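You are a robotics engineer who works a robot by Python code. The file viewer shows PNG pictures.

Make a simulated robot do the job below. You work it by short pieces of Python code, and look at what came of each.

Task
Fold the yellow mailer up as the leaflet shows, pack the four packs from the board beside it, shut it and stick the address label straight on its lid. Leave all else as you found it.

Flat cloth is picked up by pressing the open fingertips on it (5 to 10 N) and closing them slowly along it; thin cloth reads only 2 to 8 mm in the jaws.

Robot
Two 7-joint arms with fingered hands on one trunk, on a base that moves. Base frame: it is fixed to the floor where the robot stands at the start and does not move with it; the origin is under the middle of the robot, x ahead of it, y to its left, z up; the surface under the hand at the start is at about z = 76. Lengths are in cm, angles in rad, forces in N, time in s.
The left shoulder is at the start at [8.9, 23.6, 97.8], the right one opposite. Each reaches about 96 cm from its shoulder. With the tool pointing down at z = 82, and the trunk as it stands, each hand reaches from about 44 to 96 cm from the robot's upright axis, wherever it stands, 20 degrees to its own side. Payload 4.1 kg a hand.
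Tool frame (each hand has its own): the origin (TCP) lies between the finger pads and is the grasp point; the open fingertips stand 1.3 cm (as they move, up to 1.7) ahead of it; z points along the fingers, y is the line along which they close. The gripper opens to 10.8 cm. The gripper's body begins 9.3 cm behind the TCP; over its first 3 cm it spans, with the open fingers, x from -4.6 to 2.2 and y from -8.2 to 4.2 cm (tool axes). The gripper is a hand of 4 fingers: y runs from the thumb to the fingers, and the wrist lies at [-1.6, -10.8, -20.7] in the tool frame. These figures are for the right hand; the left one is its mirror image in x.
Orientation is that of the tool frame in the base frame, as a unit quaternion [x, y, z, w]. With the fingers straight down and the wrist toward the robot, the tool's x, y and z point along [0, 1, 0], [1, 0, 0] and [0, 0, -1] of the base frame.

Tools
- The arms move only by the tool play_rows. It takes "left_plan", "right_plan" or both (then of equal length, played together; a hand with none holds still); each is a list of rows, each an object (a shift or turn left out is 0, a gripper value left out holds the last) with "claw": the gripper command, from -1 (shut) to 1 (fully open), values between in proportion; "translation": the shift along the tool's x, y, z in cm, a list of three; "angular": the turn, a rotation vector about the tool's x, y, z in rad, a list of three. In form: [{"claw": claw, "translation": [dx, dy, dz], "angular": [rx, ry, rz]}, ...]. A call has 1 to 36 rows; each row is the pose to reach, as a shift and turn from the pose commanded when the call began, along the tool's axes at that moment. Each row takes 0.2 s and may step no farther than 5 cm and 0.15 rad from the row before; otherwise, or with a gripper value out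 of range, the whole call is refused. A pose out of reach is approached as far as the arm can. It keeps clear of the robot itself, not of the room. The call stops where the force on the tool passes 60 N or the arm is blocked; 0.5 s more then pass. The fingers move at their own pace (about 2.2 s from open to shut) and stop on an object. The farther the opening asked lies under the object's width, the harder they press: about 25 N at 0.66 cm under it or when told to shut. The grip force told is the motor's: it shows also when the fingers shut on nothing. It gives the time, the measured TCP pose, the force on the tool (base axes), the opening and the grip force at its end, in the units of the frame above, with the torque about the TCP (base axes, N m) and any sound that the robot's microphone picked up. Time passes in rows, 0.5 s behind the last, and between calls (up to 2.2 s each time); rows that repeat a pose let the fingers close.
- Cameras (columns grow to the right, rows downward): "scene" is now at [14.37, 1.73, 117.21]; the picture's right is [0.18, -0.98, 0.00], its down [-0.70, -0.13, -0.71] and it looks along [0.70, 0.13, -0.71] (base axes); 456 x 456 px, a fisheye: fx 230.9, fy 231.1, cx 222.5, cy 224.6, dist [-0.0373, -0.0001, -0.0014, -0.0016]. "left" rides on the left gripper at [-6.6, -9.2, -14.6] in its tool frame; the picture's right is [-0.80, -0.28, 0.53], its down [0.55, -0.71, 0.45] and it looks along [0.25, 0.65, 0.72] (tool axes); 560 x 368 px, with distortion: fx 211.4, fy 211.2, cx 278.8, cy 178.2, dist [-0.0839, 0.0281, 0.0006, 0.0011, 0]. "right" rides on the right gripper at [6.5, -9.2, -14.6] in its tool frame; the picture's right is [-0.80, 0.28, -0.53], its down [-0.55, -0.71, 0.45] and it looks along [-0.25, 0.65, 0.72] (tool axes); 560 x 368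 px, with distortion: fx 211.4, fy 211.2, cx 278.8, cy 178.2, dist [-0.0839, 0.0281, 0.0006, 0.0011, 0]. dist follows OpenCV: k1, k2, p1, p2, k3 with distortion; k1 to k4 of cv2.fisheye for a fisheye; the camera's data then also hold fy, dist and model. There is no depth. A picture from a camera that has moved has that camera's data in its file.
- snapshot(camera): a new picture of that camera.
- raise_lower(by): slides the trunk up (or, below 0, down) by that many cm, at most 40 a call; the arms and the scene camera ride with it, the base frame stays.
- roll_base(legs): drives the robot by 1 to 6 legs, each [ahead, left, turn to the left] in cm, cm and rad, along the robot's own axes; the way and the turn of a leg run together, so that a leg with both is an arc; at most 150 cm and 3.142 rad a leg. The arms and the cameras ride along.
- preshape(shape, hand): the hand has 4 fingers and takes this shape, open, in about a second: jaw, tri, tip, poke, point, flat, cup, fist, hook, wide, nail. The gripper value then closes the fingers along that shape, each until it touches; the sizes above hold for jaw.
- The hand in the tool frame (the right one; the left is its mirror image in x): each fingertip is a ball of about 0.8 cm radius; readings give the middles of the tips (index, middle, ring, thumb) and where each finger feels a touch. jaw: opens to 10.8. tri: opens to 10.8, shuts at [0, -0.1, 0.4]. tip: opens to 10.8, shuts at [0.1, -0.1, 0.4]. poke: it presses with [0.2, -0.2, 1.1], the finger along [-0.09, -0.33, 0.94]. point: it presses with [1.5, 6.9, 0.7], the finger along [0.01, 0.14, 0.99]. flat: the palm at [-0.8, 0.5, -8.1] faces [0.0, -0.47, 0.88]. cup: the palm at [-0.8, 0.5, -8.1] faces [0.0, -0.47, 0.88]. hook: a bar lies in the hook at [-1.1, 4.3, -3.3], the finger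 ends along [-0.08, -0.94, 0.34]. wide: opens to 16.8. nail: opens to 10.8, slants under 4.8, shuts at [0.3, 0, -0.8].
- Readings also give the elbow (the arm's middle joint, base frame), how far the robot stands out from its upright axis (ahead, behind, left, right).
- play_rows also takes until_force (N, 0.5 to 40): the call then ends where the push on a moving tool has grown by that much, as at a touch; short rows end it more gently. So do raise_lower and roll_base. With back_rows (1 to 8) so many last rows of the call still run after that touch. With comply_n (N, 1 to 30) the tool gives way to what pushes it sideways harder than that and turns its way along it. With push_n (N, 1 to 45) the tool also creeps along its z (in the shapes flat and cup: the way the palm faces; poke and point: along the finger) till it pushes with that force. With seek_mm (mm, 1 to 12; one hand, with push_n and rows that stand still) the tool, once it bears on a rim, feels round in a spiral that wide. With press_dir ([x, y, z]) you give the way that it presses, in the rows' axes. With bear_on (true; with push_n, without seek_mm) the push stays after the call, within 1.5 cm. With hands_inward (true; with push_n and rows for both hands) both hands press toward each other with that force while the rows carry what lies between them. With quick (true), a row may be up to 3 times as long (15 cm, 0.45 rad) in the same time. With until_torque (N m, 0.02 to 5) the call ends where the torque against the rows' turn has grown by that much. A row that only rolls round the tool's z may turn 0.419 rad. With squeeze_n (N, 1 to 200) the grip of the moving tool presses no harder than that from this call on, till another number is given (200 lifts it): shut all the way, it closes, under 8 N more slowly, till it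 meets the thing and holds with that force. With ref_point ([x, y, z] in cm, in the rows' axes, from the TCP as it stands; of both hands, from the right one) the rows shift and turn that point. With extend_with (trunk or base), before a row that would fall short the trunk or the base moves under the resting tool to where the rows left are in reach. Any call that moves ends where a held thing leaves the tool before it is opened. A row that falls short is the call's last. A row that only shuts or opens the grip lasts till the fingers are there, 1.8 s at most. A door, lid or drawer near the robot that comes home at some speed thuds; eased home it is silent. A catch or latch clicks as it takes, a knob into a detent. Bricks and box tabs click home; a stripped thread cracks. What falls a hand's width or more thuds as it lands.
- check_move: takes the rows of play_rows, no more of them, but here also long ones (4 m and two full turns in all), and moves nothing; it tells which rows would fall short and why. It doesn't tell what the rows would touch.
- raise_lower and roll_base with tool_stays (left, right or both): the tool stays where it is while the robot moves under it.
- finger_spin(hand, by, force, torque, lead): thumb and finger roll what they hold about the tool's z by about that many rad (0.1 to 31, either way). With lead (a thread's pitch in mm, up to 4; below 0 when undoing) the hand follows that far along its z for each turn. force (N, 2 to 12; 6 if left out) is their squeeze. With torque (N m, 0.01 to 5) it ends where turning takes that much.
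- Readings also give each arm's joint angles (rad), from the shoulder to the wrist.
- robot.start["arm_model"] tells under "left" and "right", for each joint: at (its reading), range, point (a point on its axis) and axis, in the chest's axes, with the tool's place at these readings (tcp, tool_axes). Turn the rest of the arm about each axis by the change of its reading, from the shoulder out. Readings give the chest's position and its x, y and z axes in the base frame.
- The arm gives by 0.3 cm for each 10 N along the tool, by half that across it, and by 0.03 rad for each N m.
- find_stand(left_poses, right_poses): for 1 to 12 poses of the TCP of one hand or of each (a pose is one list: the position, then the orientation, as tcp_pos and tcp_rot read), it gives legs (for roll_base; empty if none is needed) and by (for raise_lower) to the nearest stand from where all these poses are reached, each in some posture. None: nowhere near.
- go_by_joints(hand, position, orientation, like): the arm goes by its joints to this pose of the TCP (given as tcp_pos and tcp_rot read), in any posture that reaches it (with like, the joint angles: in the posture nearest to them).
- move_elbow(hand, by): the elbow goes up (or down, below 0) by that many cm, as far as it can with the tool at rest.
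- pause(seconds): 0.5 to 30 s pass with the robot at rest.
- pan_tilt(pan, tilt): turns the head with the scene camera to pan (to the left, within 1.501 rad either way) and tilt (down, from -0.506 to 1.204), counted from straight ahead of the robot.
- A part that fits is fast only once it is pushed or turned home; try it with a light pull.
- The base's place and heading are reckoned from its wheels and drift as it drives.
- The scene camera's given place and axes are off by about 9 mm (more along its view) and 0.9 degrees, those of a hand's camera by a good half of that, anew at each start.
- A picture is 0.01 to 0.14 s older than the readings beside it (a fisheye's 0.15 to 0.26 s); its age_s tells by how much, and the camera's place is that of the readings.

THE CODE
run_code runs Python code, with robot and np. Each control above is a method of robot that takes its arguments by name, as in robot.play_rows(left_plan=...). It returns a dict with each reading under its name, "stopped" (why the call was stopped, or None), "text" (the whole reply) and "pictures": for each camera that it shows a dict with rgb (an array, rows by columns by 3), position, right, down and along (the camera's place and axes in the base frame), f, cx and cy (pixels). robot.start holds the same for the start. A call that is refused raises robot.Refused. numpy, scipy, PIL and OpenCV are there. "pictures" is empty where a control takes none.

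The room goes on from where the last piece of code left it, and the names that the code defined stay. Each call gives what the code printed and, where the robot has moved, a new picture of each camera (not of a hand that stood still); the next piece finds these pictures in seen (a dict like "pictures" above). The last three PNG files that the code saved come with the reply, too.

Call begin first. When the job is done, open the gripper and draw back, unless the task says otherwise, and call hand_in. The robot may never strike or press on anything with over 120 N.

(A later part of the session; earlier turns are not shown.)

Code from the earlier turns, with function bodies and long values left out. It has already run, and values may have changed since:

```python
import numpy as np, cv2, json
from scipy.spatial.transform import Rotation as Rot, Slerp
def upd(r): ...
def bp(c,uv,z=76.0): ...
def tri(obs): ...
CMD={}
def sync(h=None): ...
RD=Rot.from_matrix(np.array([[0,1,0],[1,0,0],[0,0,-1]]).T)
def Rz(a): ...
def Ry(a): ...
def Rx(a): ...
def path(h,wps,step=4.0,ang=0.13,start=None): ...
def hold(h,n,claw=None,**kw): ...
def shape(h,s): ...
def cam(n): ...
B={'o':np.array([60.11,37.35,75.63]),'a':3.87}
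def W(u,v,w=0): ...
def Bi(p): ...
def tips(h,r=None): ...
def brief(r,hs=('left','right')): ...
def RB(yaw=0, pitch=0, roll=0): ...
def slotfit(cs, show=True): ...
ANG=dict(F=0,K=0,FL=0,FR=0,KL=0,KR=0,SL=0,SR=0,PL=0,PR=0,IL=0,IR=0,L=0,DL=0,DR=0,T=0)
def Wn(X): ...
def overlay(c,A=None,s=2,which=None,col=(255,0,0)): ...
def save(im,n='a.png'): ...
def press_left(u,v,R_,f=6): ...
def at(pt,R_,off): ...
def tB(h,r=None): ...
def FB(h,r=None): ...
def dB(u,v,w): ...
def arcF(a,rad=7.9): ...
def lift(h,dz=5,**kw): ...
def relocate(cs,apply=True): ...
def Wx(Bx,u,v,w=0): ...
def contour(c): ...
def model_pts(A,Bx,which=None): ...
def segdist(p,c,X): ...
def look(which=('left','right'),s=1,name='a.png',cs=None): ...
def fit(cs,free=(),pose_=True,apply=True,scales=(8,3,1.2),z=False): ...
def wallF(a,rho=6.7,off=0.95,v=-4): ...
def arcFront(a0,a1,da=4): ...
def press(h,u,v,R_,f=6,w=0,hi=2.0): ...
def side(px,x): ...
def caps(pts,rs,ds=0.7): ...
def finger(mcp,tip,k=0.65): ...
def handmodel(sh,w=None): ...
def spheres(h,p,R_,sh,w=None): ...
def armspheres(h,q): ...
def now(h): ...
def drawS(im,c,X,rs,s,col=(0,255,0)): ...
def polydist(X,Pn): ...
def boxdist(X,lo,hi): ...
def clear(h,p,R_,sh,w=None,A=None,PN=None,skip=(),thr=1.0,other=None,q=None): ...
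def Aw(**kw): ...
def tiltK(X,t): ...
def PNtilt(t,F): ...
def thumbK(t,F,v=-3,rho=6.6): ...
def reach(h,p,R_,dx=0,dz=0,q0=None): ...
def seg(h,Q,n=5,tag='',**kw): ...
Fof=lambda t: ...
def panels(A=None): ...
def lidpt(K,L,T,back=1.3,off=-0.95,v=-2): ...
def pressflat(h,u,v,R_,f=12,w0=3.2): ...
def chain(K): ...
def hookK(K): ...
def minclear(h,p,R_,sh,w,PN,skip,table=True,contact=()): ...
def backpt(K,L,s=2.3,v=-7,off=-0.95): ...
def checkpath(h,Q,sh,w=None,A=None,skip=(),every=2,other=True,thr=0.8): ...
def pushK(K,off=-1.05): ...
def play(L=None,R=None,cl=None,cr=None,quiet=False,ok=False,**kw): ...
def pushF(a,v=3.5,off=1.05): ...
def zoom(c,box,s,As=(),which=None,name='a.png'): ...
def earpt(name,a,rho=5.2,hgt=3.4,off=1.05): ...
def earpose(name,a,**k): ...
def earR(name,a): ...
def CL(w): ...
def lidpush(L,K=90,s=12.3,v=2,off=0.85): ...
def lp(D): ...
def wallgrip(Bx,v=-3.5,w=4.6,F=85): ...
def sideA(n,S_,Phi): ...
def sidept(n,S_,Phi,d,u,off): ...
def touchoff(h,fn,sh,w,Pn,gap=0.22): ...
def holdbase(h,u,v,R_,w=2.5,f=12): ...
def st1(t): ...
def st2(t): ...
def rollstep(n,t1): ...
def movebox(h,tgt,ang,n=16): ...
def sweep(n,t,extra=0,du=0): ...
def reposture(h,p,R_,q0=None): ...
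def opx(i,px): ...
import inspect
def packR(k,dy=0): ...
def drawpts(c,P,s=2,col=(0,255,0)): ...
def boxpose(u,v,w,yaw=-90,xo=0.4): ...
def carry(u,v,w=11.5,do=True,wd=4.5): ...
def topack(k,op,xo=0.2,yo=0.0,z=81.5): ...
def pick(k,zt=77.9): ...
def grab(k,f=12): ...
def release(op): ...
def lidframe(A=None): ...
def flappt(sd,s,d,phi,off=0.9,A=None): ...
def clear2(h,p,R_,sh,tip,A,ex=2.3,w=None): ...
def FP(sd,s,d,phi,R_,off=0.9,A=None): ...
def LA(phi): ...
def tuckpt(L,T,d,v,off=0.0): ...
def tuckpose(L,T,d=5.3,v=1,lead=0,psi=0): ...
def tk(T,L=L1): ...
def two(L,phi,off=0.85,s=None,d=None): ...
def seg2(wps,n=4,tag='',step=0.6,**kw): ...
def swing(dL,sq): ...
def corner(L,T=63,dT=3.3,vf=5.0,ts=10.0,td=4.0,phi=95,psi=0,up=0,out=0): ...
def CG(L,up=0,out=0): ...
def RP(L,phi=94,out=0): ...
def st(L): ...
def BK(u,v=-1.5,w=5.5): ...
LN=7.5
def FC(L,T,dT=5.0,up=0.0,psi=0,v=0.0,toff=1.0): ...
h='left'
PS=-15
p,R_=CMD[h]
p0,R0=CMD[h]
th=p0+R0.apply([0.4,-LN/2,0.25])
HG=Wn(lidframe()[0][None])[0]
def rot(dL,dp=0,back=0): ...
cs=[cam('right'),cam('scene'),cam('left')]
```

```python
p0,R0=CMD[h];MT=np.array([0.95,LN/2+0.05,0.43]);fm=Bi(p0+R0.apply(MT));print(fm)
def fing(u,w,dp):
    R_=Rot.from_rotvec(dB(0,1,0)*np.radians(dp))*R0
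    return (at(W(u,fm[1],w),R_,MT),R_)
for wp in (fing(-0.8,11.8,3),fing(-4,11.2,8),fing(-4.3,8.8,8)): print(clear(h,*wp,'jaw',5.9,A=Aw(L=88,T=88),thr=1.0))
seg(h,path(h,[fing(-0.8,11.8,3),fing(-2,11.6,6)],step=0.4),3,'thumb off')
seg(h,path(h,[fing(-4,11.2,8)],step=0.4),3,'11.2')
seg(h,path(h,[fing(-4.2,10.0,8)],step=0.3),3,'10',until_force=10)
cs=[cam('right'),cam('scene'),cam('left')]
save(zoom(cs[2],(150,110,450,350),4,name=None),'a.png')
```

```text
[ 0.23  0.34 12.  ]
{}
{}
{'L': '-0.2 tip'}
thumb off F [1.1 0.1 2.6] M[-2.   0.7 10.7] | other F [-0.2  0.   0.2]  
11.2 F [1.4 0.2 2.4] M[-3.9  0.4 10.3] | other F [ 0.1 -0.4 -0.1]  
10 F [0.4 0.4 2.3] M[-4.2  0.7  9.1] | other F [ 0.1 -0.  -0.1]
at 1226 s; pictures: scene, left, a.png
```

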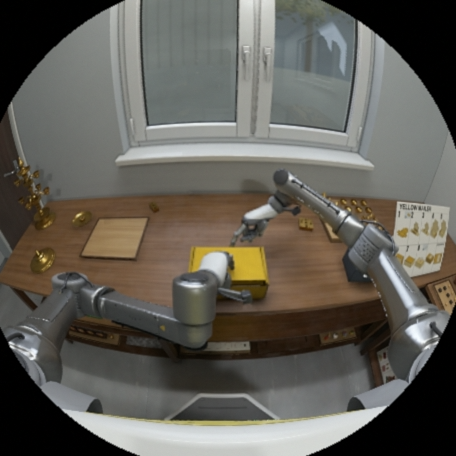

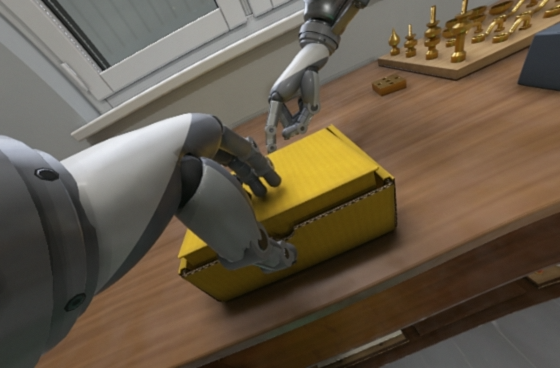

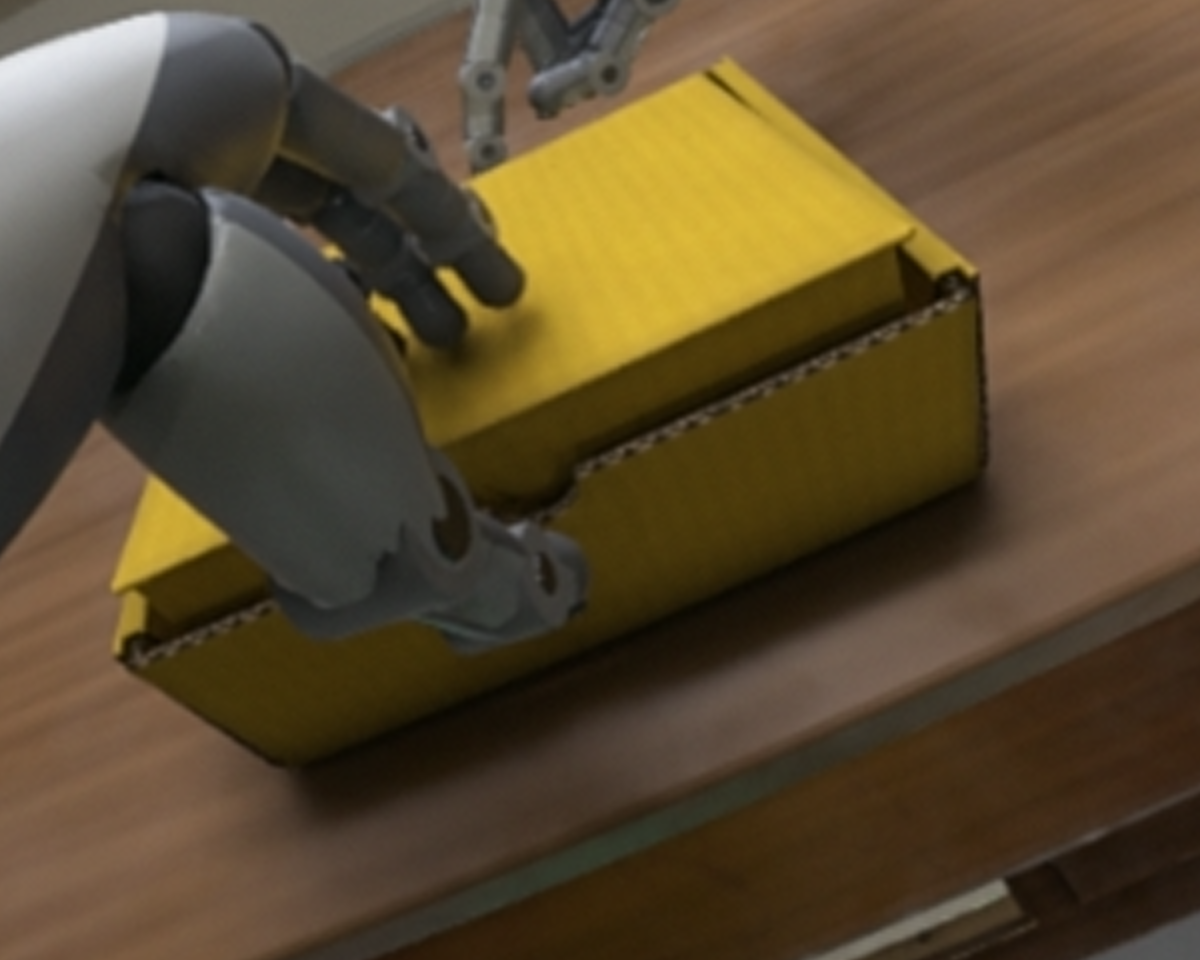

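```python
for w in (9.5,9.1,8.8,8.6,8.4,8.2,8.0):
    r=seg(h,path(h,[fing(-4.2,w,8)],step=0.2),3,'w %.1f'%w)
    if FB(h)[2]>6: break
cs=[cam('right'),cam('scene'),cam('left')]
save(zoom(cs[2],(150,90,450,330),4,name=None),'a.png')
save(zoom(cs[0],(20,40,320,280),3,name=None),'b.png')
```

```text
w 9.5 F [-0.6  0.   1.4] M[-4.   0.6  8.6] | other F [-0.   0.   0.2]  
w 9.1 F [-0.1  0.1  1.8] M[-4.1  0.6  8.3] R[-3.9  2.4  8.2] | other F [-0.1  0.   0. ]  
w 8.8 F [0.1 0.5 1.4] M[-4.1  0.8  7.7] | other F [ 0.1 -0.1 -0.1]  
w 8.6 F [-0.7  0.   2.2] M[-4.2  0.5  7.5] | other F [ 0.1 -0.1 -0. ]  
w 8.4 F [-0.8  0.6  4.6] M[-4.   0.5  7.6] R[-3.8  2.3  7.6] | other F [-0.   0.1  0. ]  
w 8.2 F [-0.7  0.3  8.3] M[-4.   0.6  7.7] R[-3.9  2.3  7.6] | other F [ 0.3 -0.  -0.1]
at 1233 s; pictures: scene, left, a.png, b.png
```

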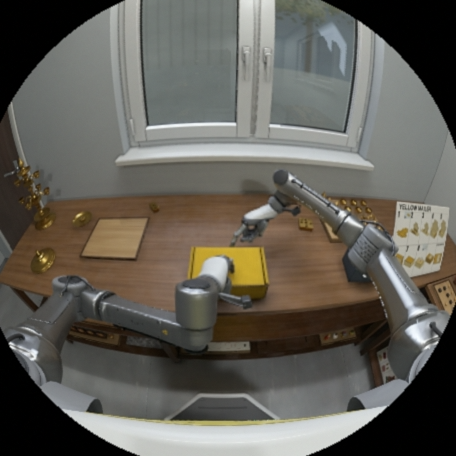

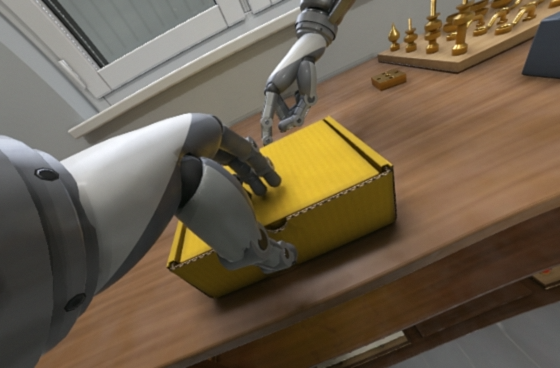

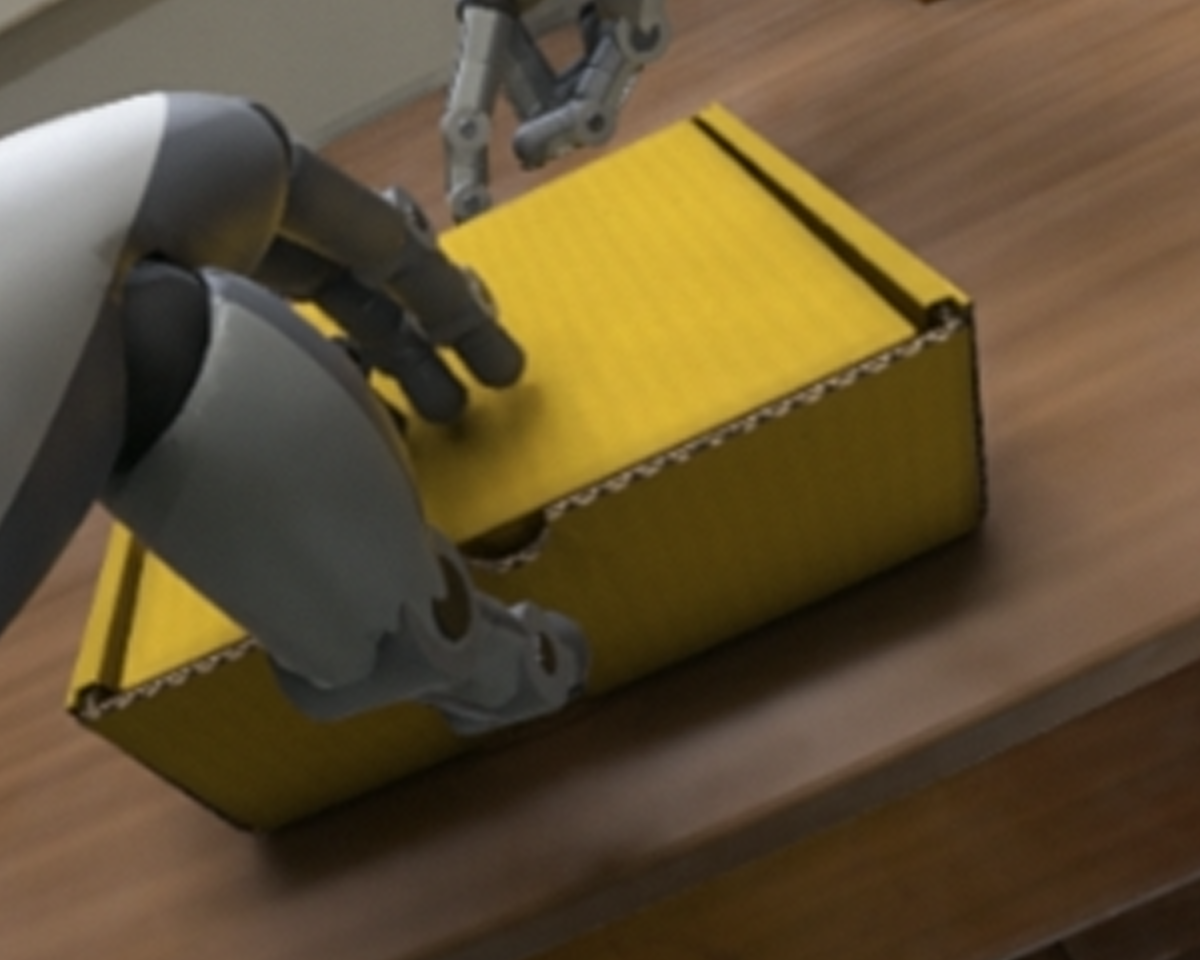

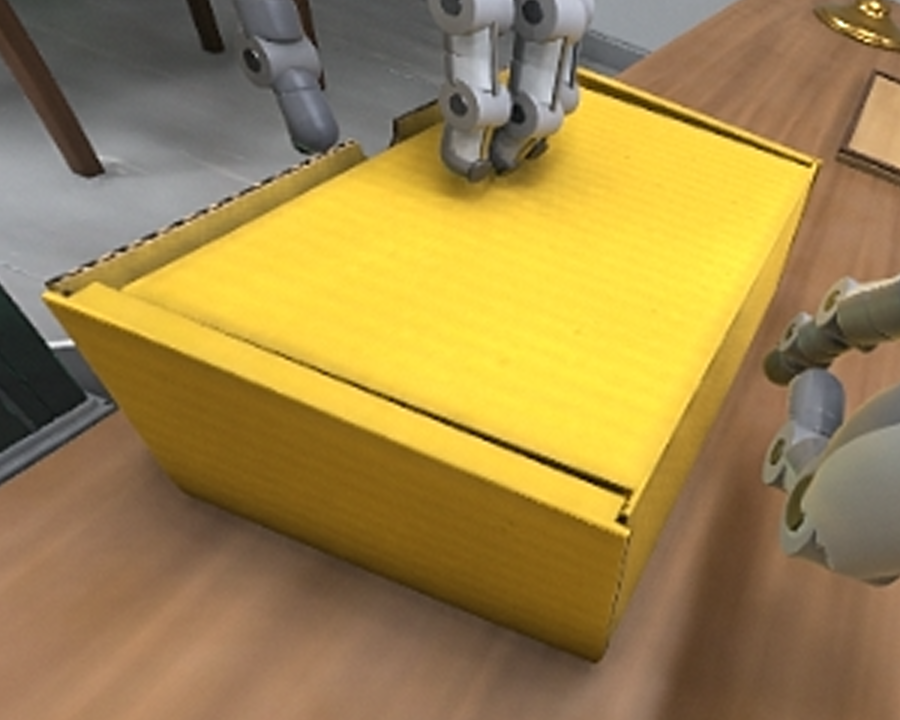

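```python
upd(robot.pause(seconds=4))
for w in (8.6,8.9,9.3,10):
    r=seg(h,path(h,[fing(-4.2,w,8)],step=0.2),3,'w %.1f'%w)
seg(h,path(h,[fing(-4.2,15,8)],step=1),3,'up')
c1=cam('right')
upd(robot.pause(seconds=10))
cs=[cam('right'),cam('scene'),cam('left')]
save(zoom(cs[2],(130,110,430,350),4,name=None),'a.png')
save(np.hstack([zoom(c1,(20,40,260,280),3,name=None),zoom(cs[0],(20,40,260,280),3,name=None)]),'b.png')
```

```text
w 8.6 F [0.3 0.4 2.9] M[-4.2  0.7  7.5] | other F [-0.3 -0.3 -0. ]  
w 8.9 F [ 0.1 -0.3  0.1]  | other F [ 0.1  0.1 -0.2]  
w 9.3 F [-0.2  0.1  0.1]  | other F [ 0.1 -0.2  0.4]  
w 10.0 F [ 0.3 -0.1  0.2]  | other F [-0.1  0.2  0.2]  
up F [-0.3 -0.1  0.2]  | other F [ 0.1 -0.   0.1]
at 1254 s; pictures: scene, left, a.png, b.png
```

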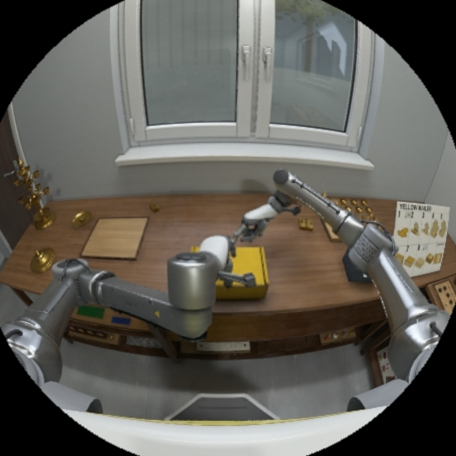

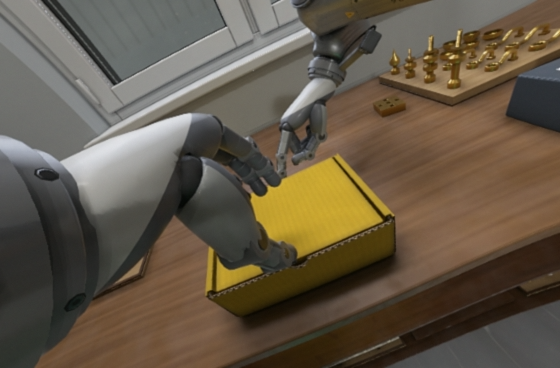

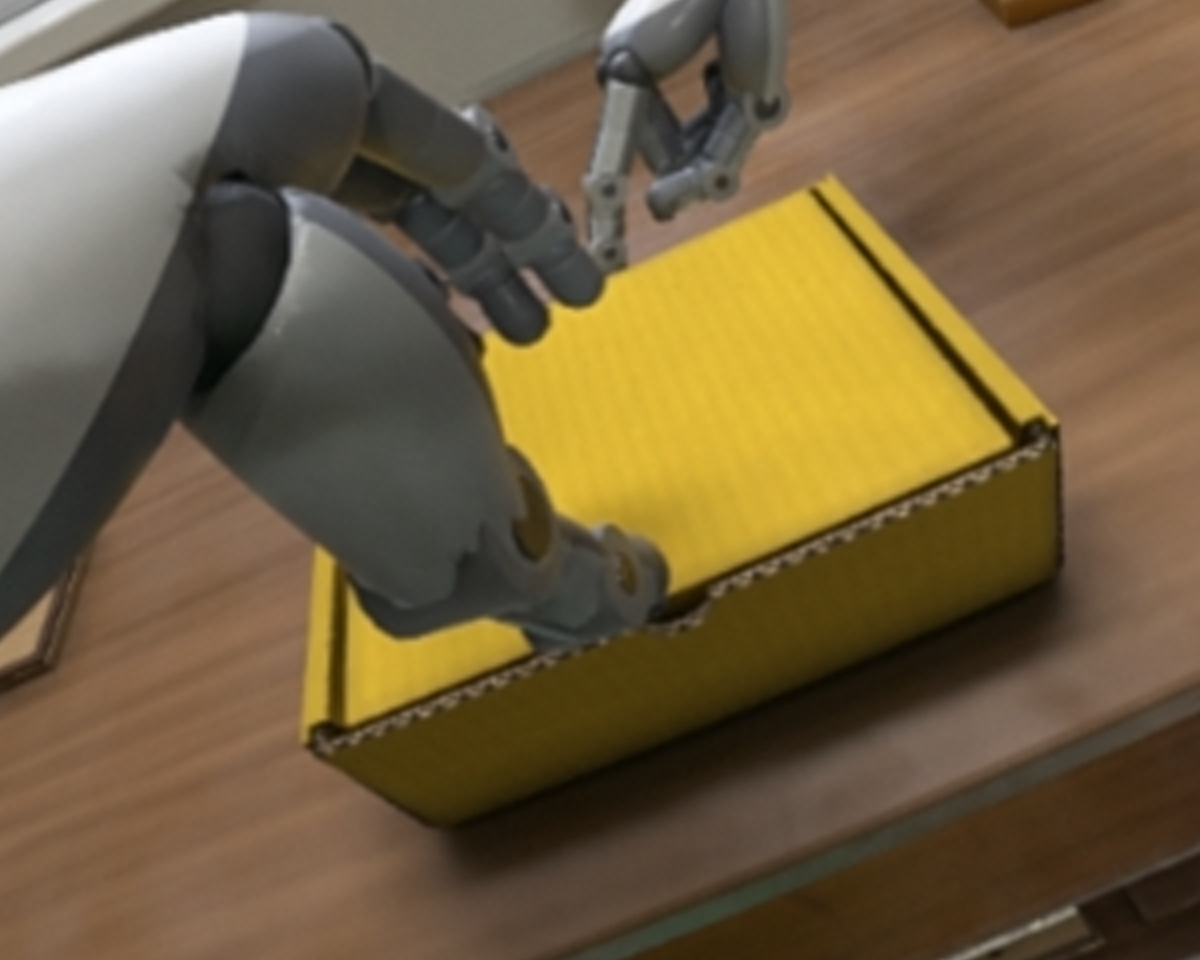

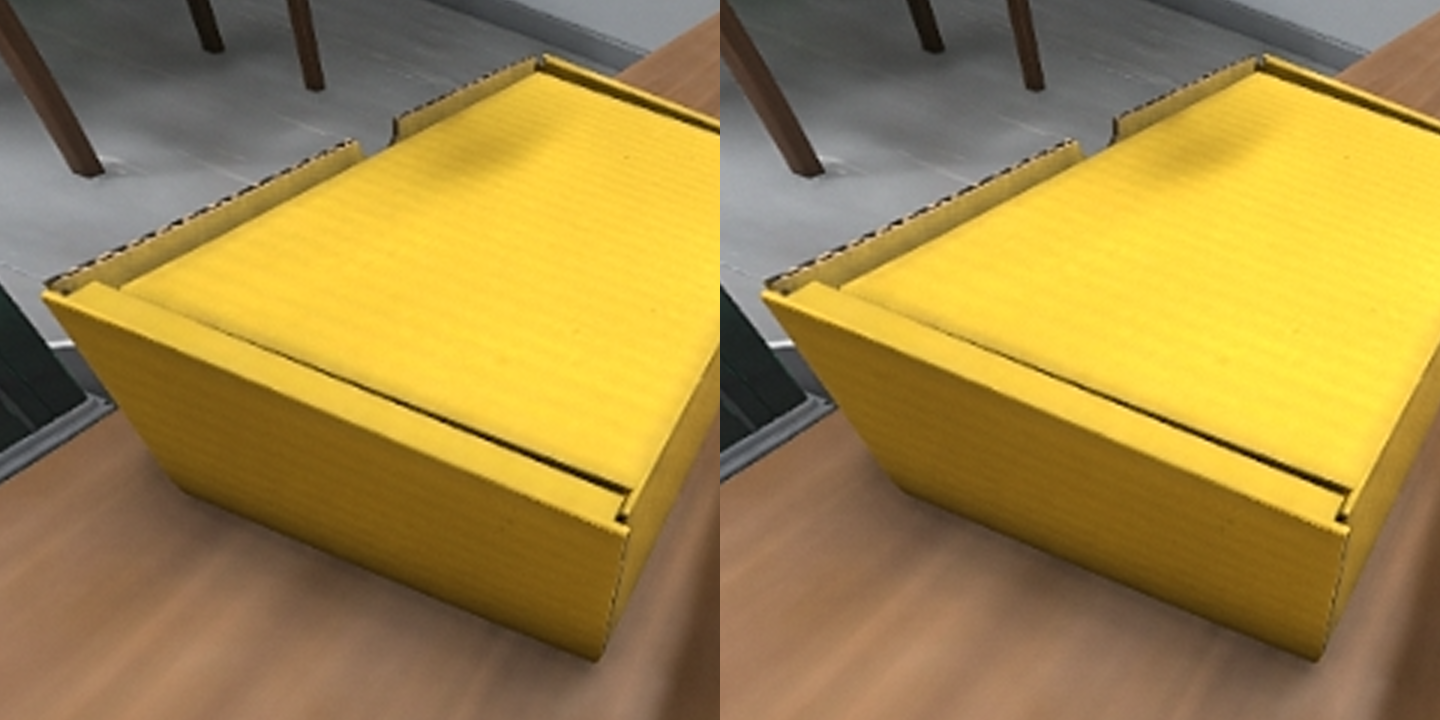

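```python
ANG.update(L=92,T=87,DL=89,DR=89,F=87)
sync()
Q=path('right',[BK(10.5,-2,9),BK(9,-14,19),(np.array([56,2,100.]),Rz(45)*RD)],step=2.5,ang=0.1)
if checkpath('right',Q,'point',thr=0.5)==0: play(R=Q)
Q=path('left',[(W(0,8,22),RB(-20,15,-10)),(W(2,24,24),RB(-50,5,-10))],step=2.5,ang=0.1)
if checkpath('left',Q,'jaw',5.9,thr=0.5)==0: play(L=Q)
cs=[cam('right'),cam('scene'),cam('left')]
fit(cs,free=('F',),scales=(8,3,1.2))
save(np.hstack([zoom(cs[0],(60,0,280,200),3,As=[ANG],which=['L','F','SL','SR','K'],name=None),zoom(cs[2],(260,40,480,240),3,As=[ANG],which=['L','F','SL','SR','K'],name=None)]),'a.png')
```

```text
checked 18 rows; q [ 1.   1.4 -0.8  1.8  1.7 -1.1 -0.1] elbow [ 18. -20. 116.]
t=1258.2 
  r p=[56.11  1.86 99.73] F=[-0.3  0.4  0.3] w=10.39 g=0.1 el=[ 18. -20. 116.] q=[ 1.   1.4 -0.8  1.8  1.7 -1.1 -0.1]
checked 13 rows; q [ 1.2  1.4 -1.1  2.   1.8 -0.8  0. ] elbow [ 20.  93. 120.]
t=1261.3 
  l p=[ 51.46  59.92 100.03] F=[0.1 1.2 0.8] w=5.89 g=0.0 el=[ 20.  94. 119.] q=[ 1.1  1.4 -1.   2.   1.8 -0.8  0.1]
fit [48.02 36.   76.15] -0.87 {'F': 65.8} inl 0.73
at 1261 s; pictures: scene, right, left, a.png
```

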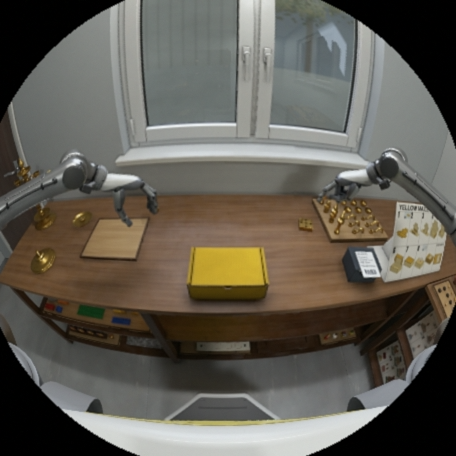

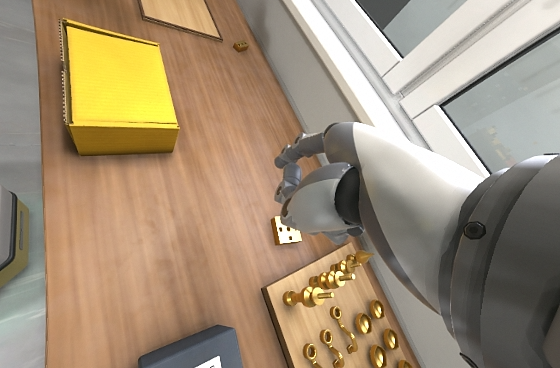

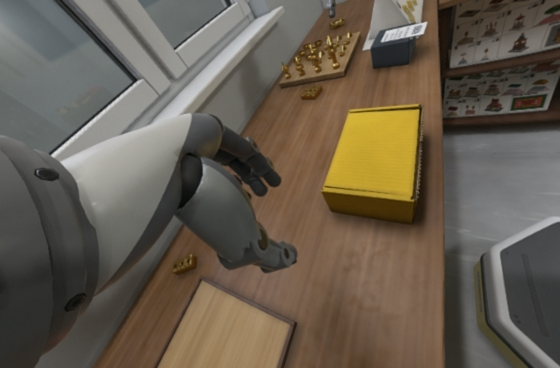

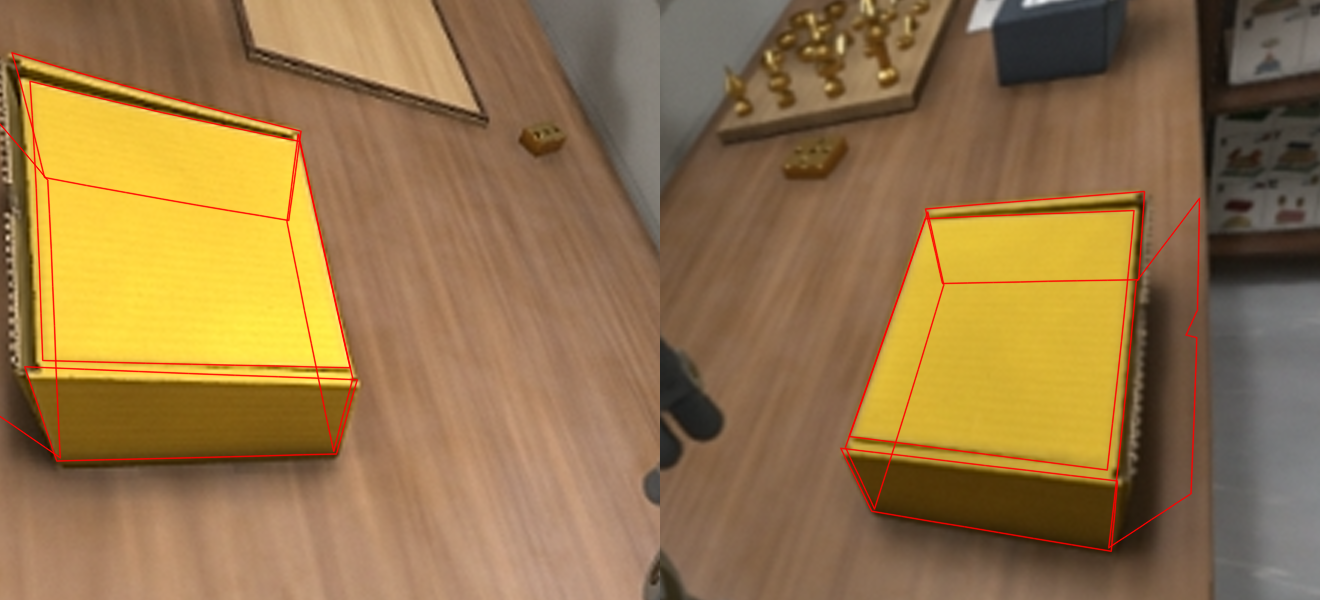

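```python
ANG['F']=86
r=upd(robot.roll_base(legs=[[-6,-24,0]],tool_stays='both'));sync();brief(r)
print(r['robot x, y, heading'])
r=upd(robot.pan_tilt(pan=-0.2,tilt=0.7))
shape('right','jaw');sync()
c=cam('scene');save(zoom(c,(200,170,360,300),7,name=None),'a.png')
```

```text
t=1266.7 
  l p=[51.22 60.27 99.9 ] F=[ 0.8 -0.3  1. ] w=5.89 g=0.1 el=[ 12.  70. 118.] q=[ 1.1  1.4 -0.8  1.3  2.2 -1.2 -0.7]
  r p=[56.1   2.17 99.9 ] F=[0.6 0.2 0.3] w=10.39 g=0.0 el=[ 26. -31. 113.] q=[ 1.2  0.9 -0.9  1.8  1.3 -1.2  0.3]
[-14.78, 13.53, 0.006]
at 1269 s; pictures: scene, right, left, a.png
```

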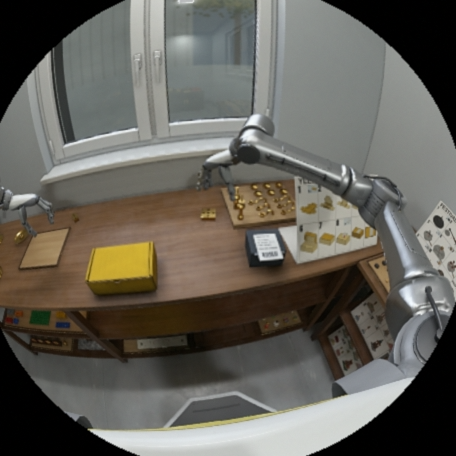

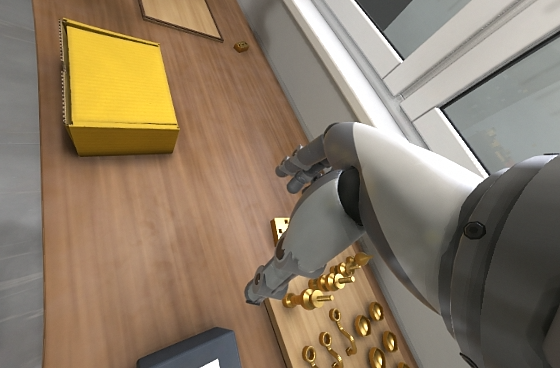

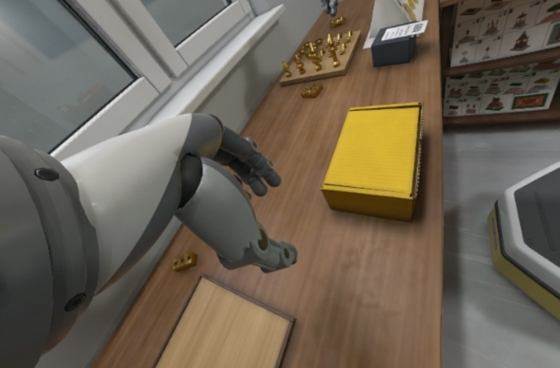

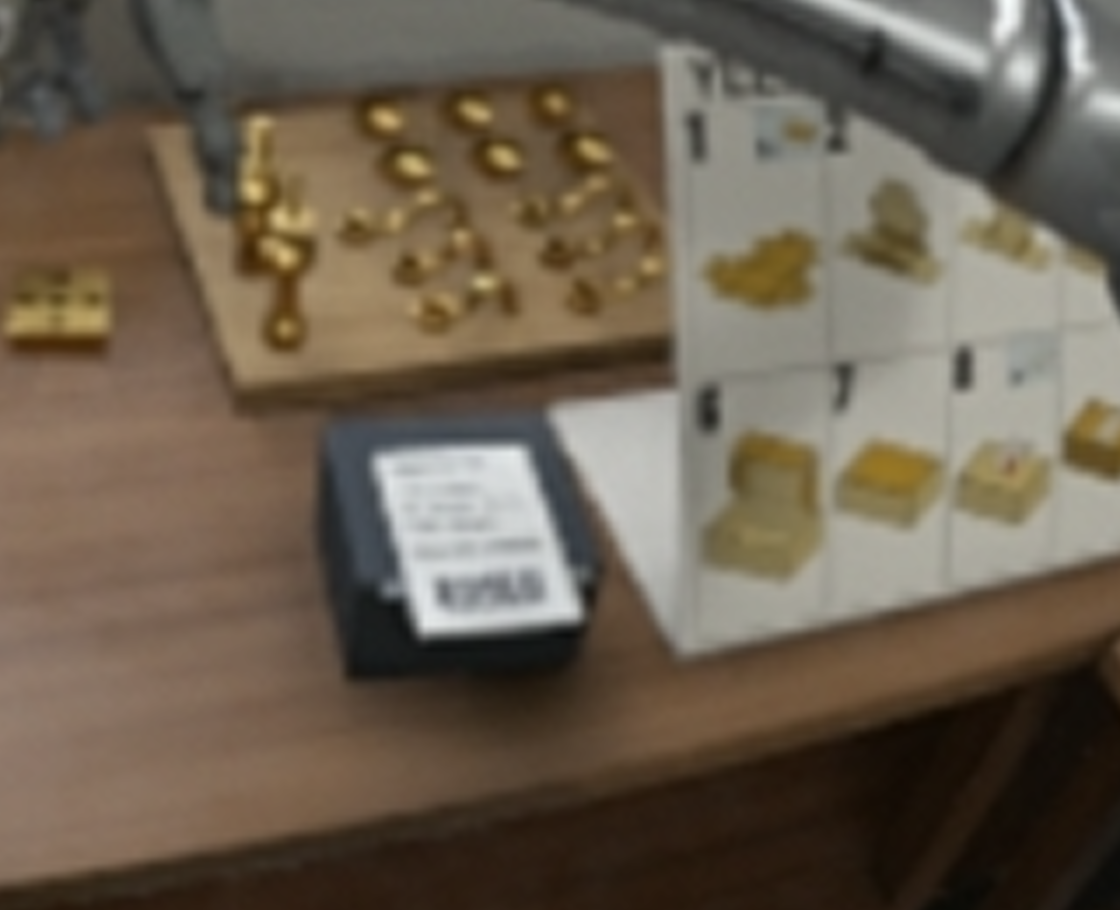

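```python
h='right'
V1=(np.array([47,-14,98.]),Rz(5)*Ry(-5)*RD)
Q=path(h,[(np.array([47,-2,100.]),Rz(25)*RD),V1],step=2.5,ang=0.1)
if checkpath(h,Q,'jaw',10.8)==0:
    play(R=Q,cr=CL(3.0));hold(h,5,quiet=True)
    cA=cam('right');save(zoom(cA,(0,0,560,368),2,name=None),'a.png')
V2=(np.array([38,-14,91.]),Rz(0)*Ry(-45)*RD)
Q=path(h,[V2],step=2.5,ang=0.1)
print(checkpath(h,Q,'jaw',3))
```

```text
checked 10 rows; q [ 0.9  1.3 -0.9  2.3  0.8 -1.2  1.2] elbow [ 13. -43. 114.]
t=1271.5 
  r p=[ 46.81 -14.11  97.9 ] F=[ 0.1 -0.8  1. ] w=3.12 g=0.0 el=[ 13. -43. 113.] q=[ 0.9  1.3 -0.8  2.3  0.8 -1.3  1.1]
checked 8 rows; q [ 0.1  1.1 -0.8  2.3 -0.7 -1.1  1.6] elbow [ -2. -44.  97.]
0
at 1273 s; pictures: scene, right, a.png
```

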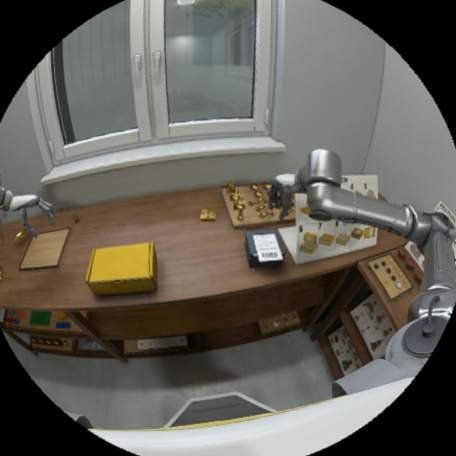

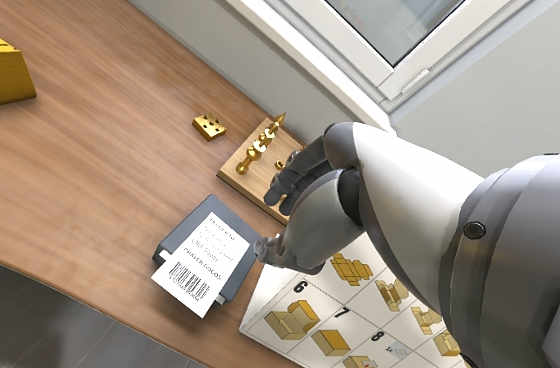

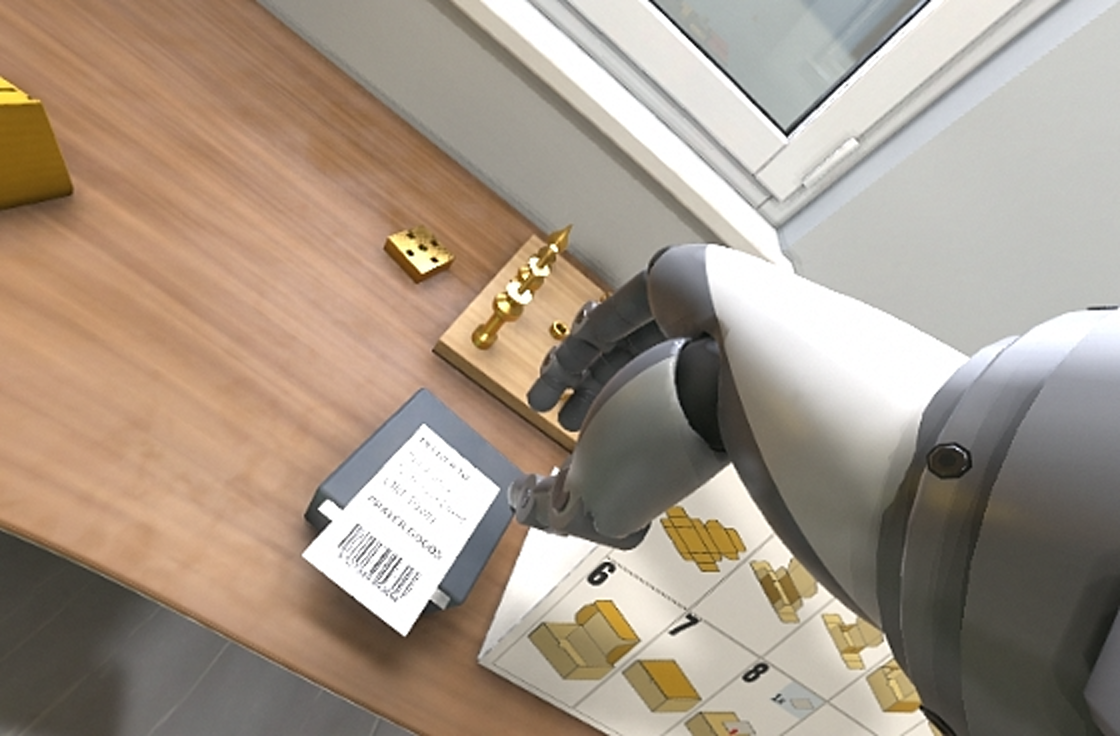

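```python
V2=(np.array([38,-17,92.]),Rz(0)*Ry(-35)*RD)
Q=path(h,[V2],step=2.0,ang=0.1)
if checkpath(h,Q,'jaw',3)==0:
    play(R=Q);hold(h,5,quiet=True)
    cB=cam('right');save(zoom(cB,(0,0,560,368),2,name=None),'a.png')
save(zoom(cA,(140,185,280,330),8,name=None),'b.png')
```

```text
row 2 [ 42. -16.  95.] {'leaflet': '2.0 fing'} 
 row 4 [ 40. -16.  93.] {'leaflet': '1.7 fing'} 
 row 5 [ 38. -17.  92.] {'leaflet': '2.4 fing'} 
checked 6 rows; q [ 0.2  1.3 -0.8  2.4 -0.4 -1.1  1.6] elbow [ -2. -46. 103.]
at 1273 s; pictures: b.png
```

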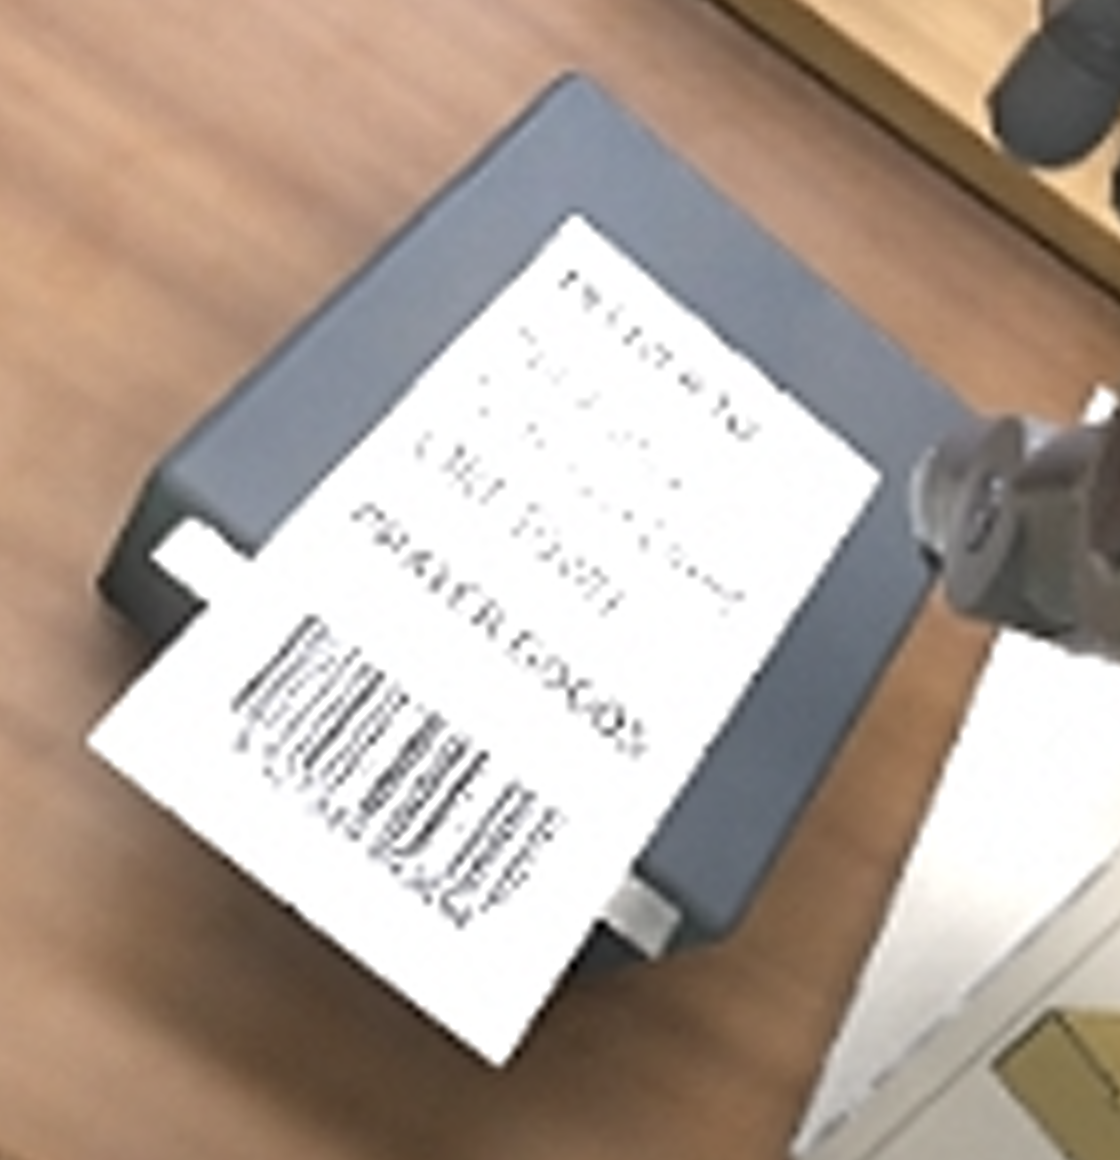

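```python
V2=(np.array([37,-14,92.]),Rz(0)*Ry(-35)*RD)
Q=path(h,[V2],step=2.0,ang=0.1)
if checkpath(h,Q,'jaw',3)==0:
    play(R=Q);hold(h,5,quiet=True)
    cB=cam('right');save(zoom(cB,(0,0,560,368),2,name=None),'a.png')
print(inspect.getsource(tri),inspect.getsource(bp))
```

```text
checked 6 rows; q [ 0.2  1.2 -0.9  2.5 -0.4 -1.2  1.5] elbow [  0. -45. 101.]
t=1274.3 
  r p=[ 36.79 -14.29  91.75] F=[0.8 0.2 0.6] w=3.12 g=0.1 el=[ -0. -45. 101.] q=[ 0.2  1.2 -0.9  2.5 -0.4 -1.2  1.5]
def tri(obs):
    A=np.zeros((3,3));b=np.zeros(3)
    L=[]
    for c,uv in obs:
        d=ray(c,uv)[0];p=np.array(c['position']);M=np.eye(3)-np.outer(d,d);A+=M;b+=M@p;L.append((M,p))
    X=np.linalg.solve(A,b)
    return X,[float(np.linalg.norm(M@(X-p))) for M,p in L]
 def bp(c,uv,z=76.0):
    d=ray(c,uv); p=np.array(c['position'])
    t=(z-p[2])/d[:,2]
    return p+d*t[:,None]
at 1275 s; pictures: scene, right, a.png
```

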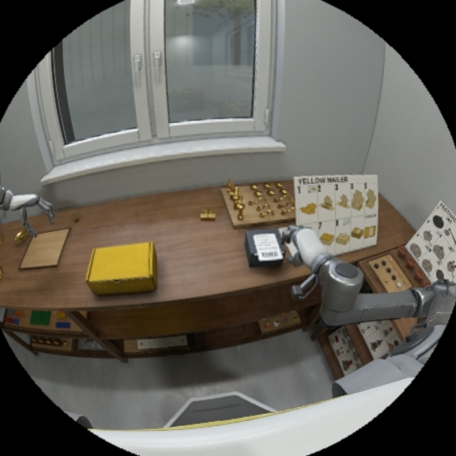

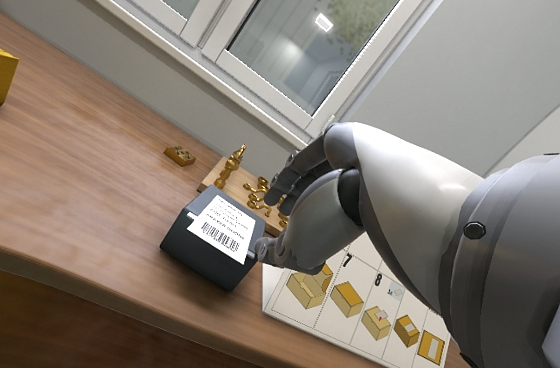

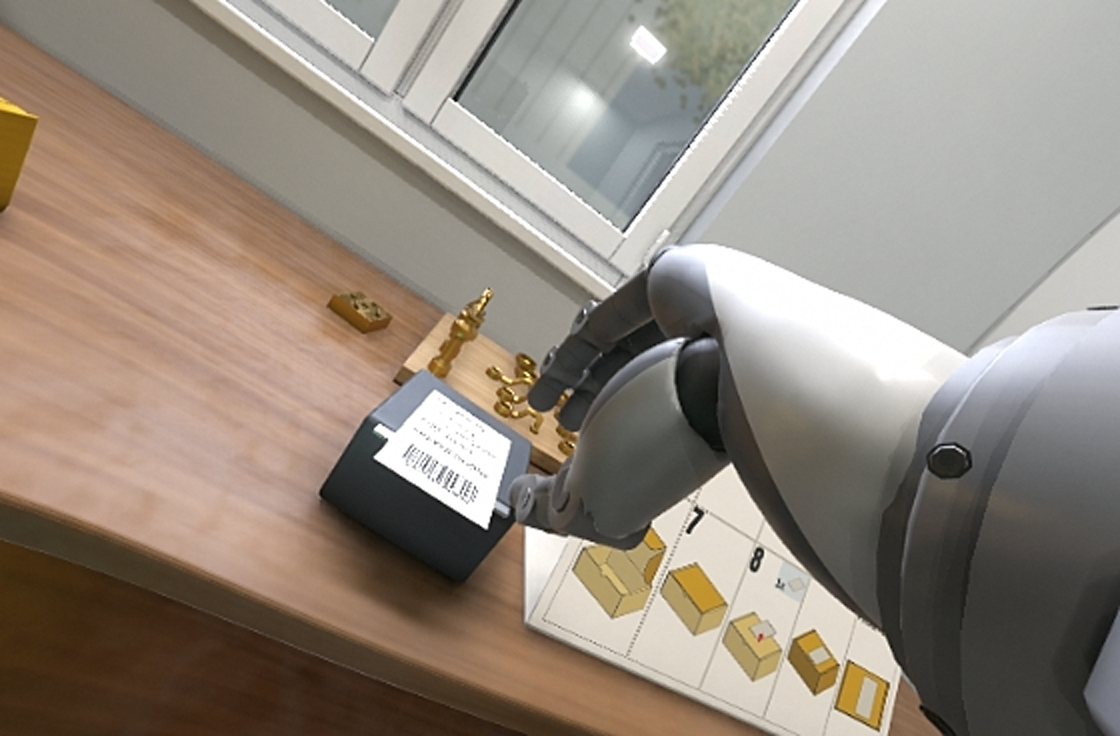

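```python
save(zoom(cB,(150,175,280,300),8,name=None),'a.png')
save(zoom(cB,(350,265,460,368),9,name=None),'b.png')
```

```text
at 1275 s; pictures: a.png, b.png
```

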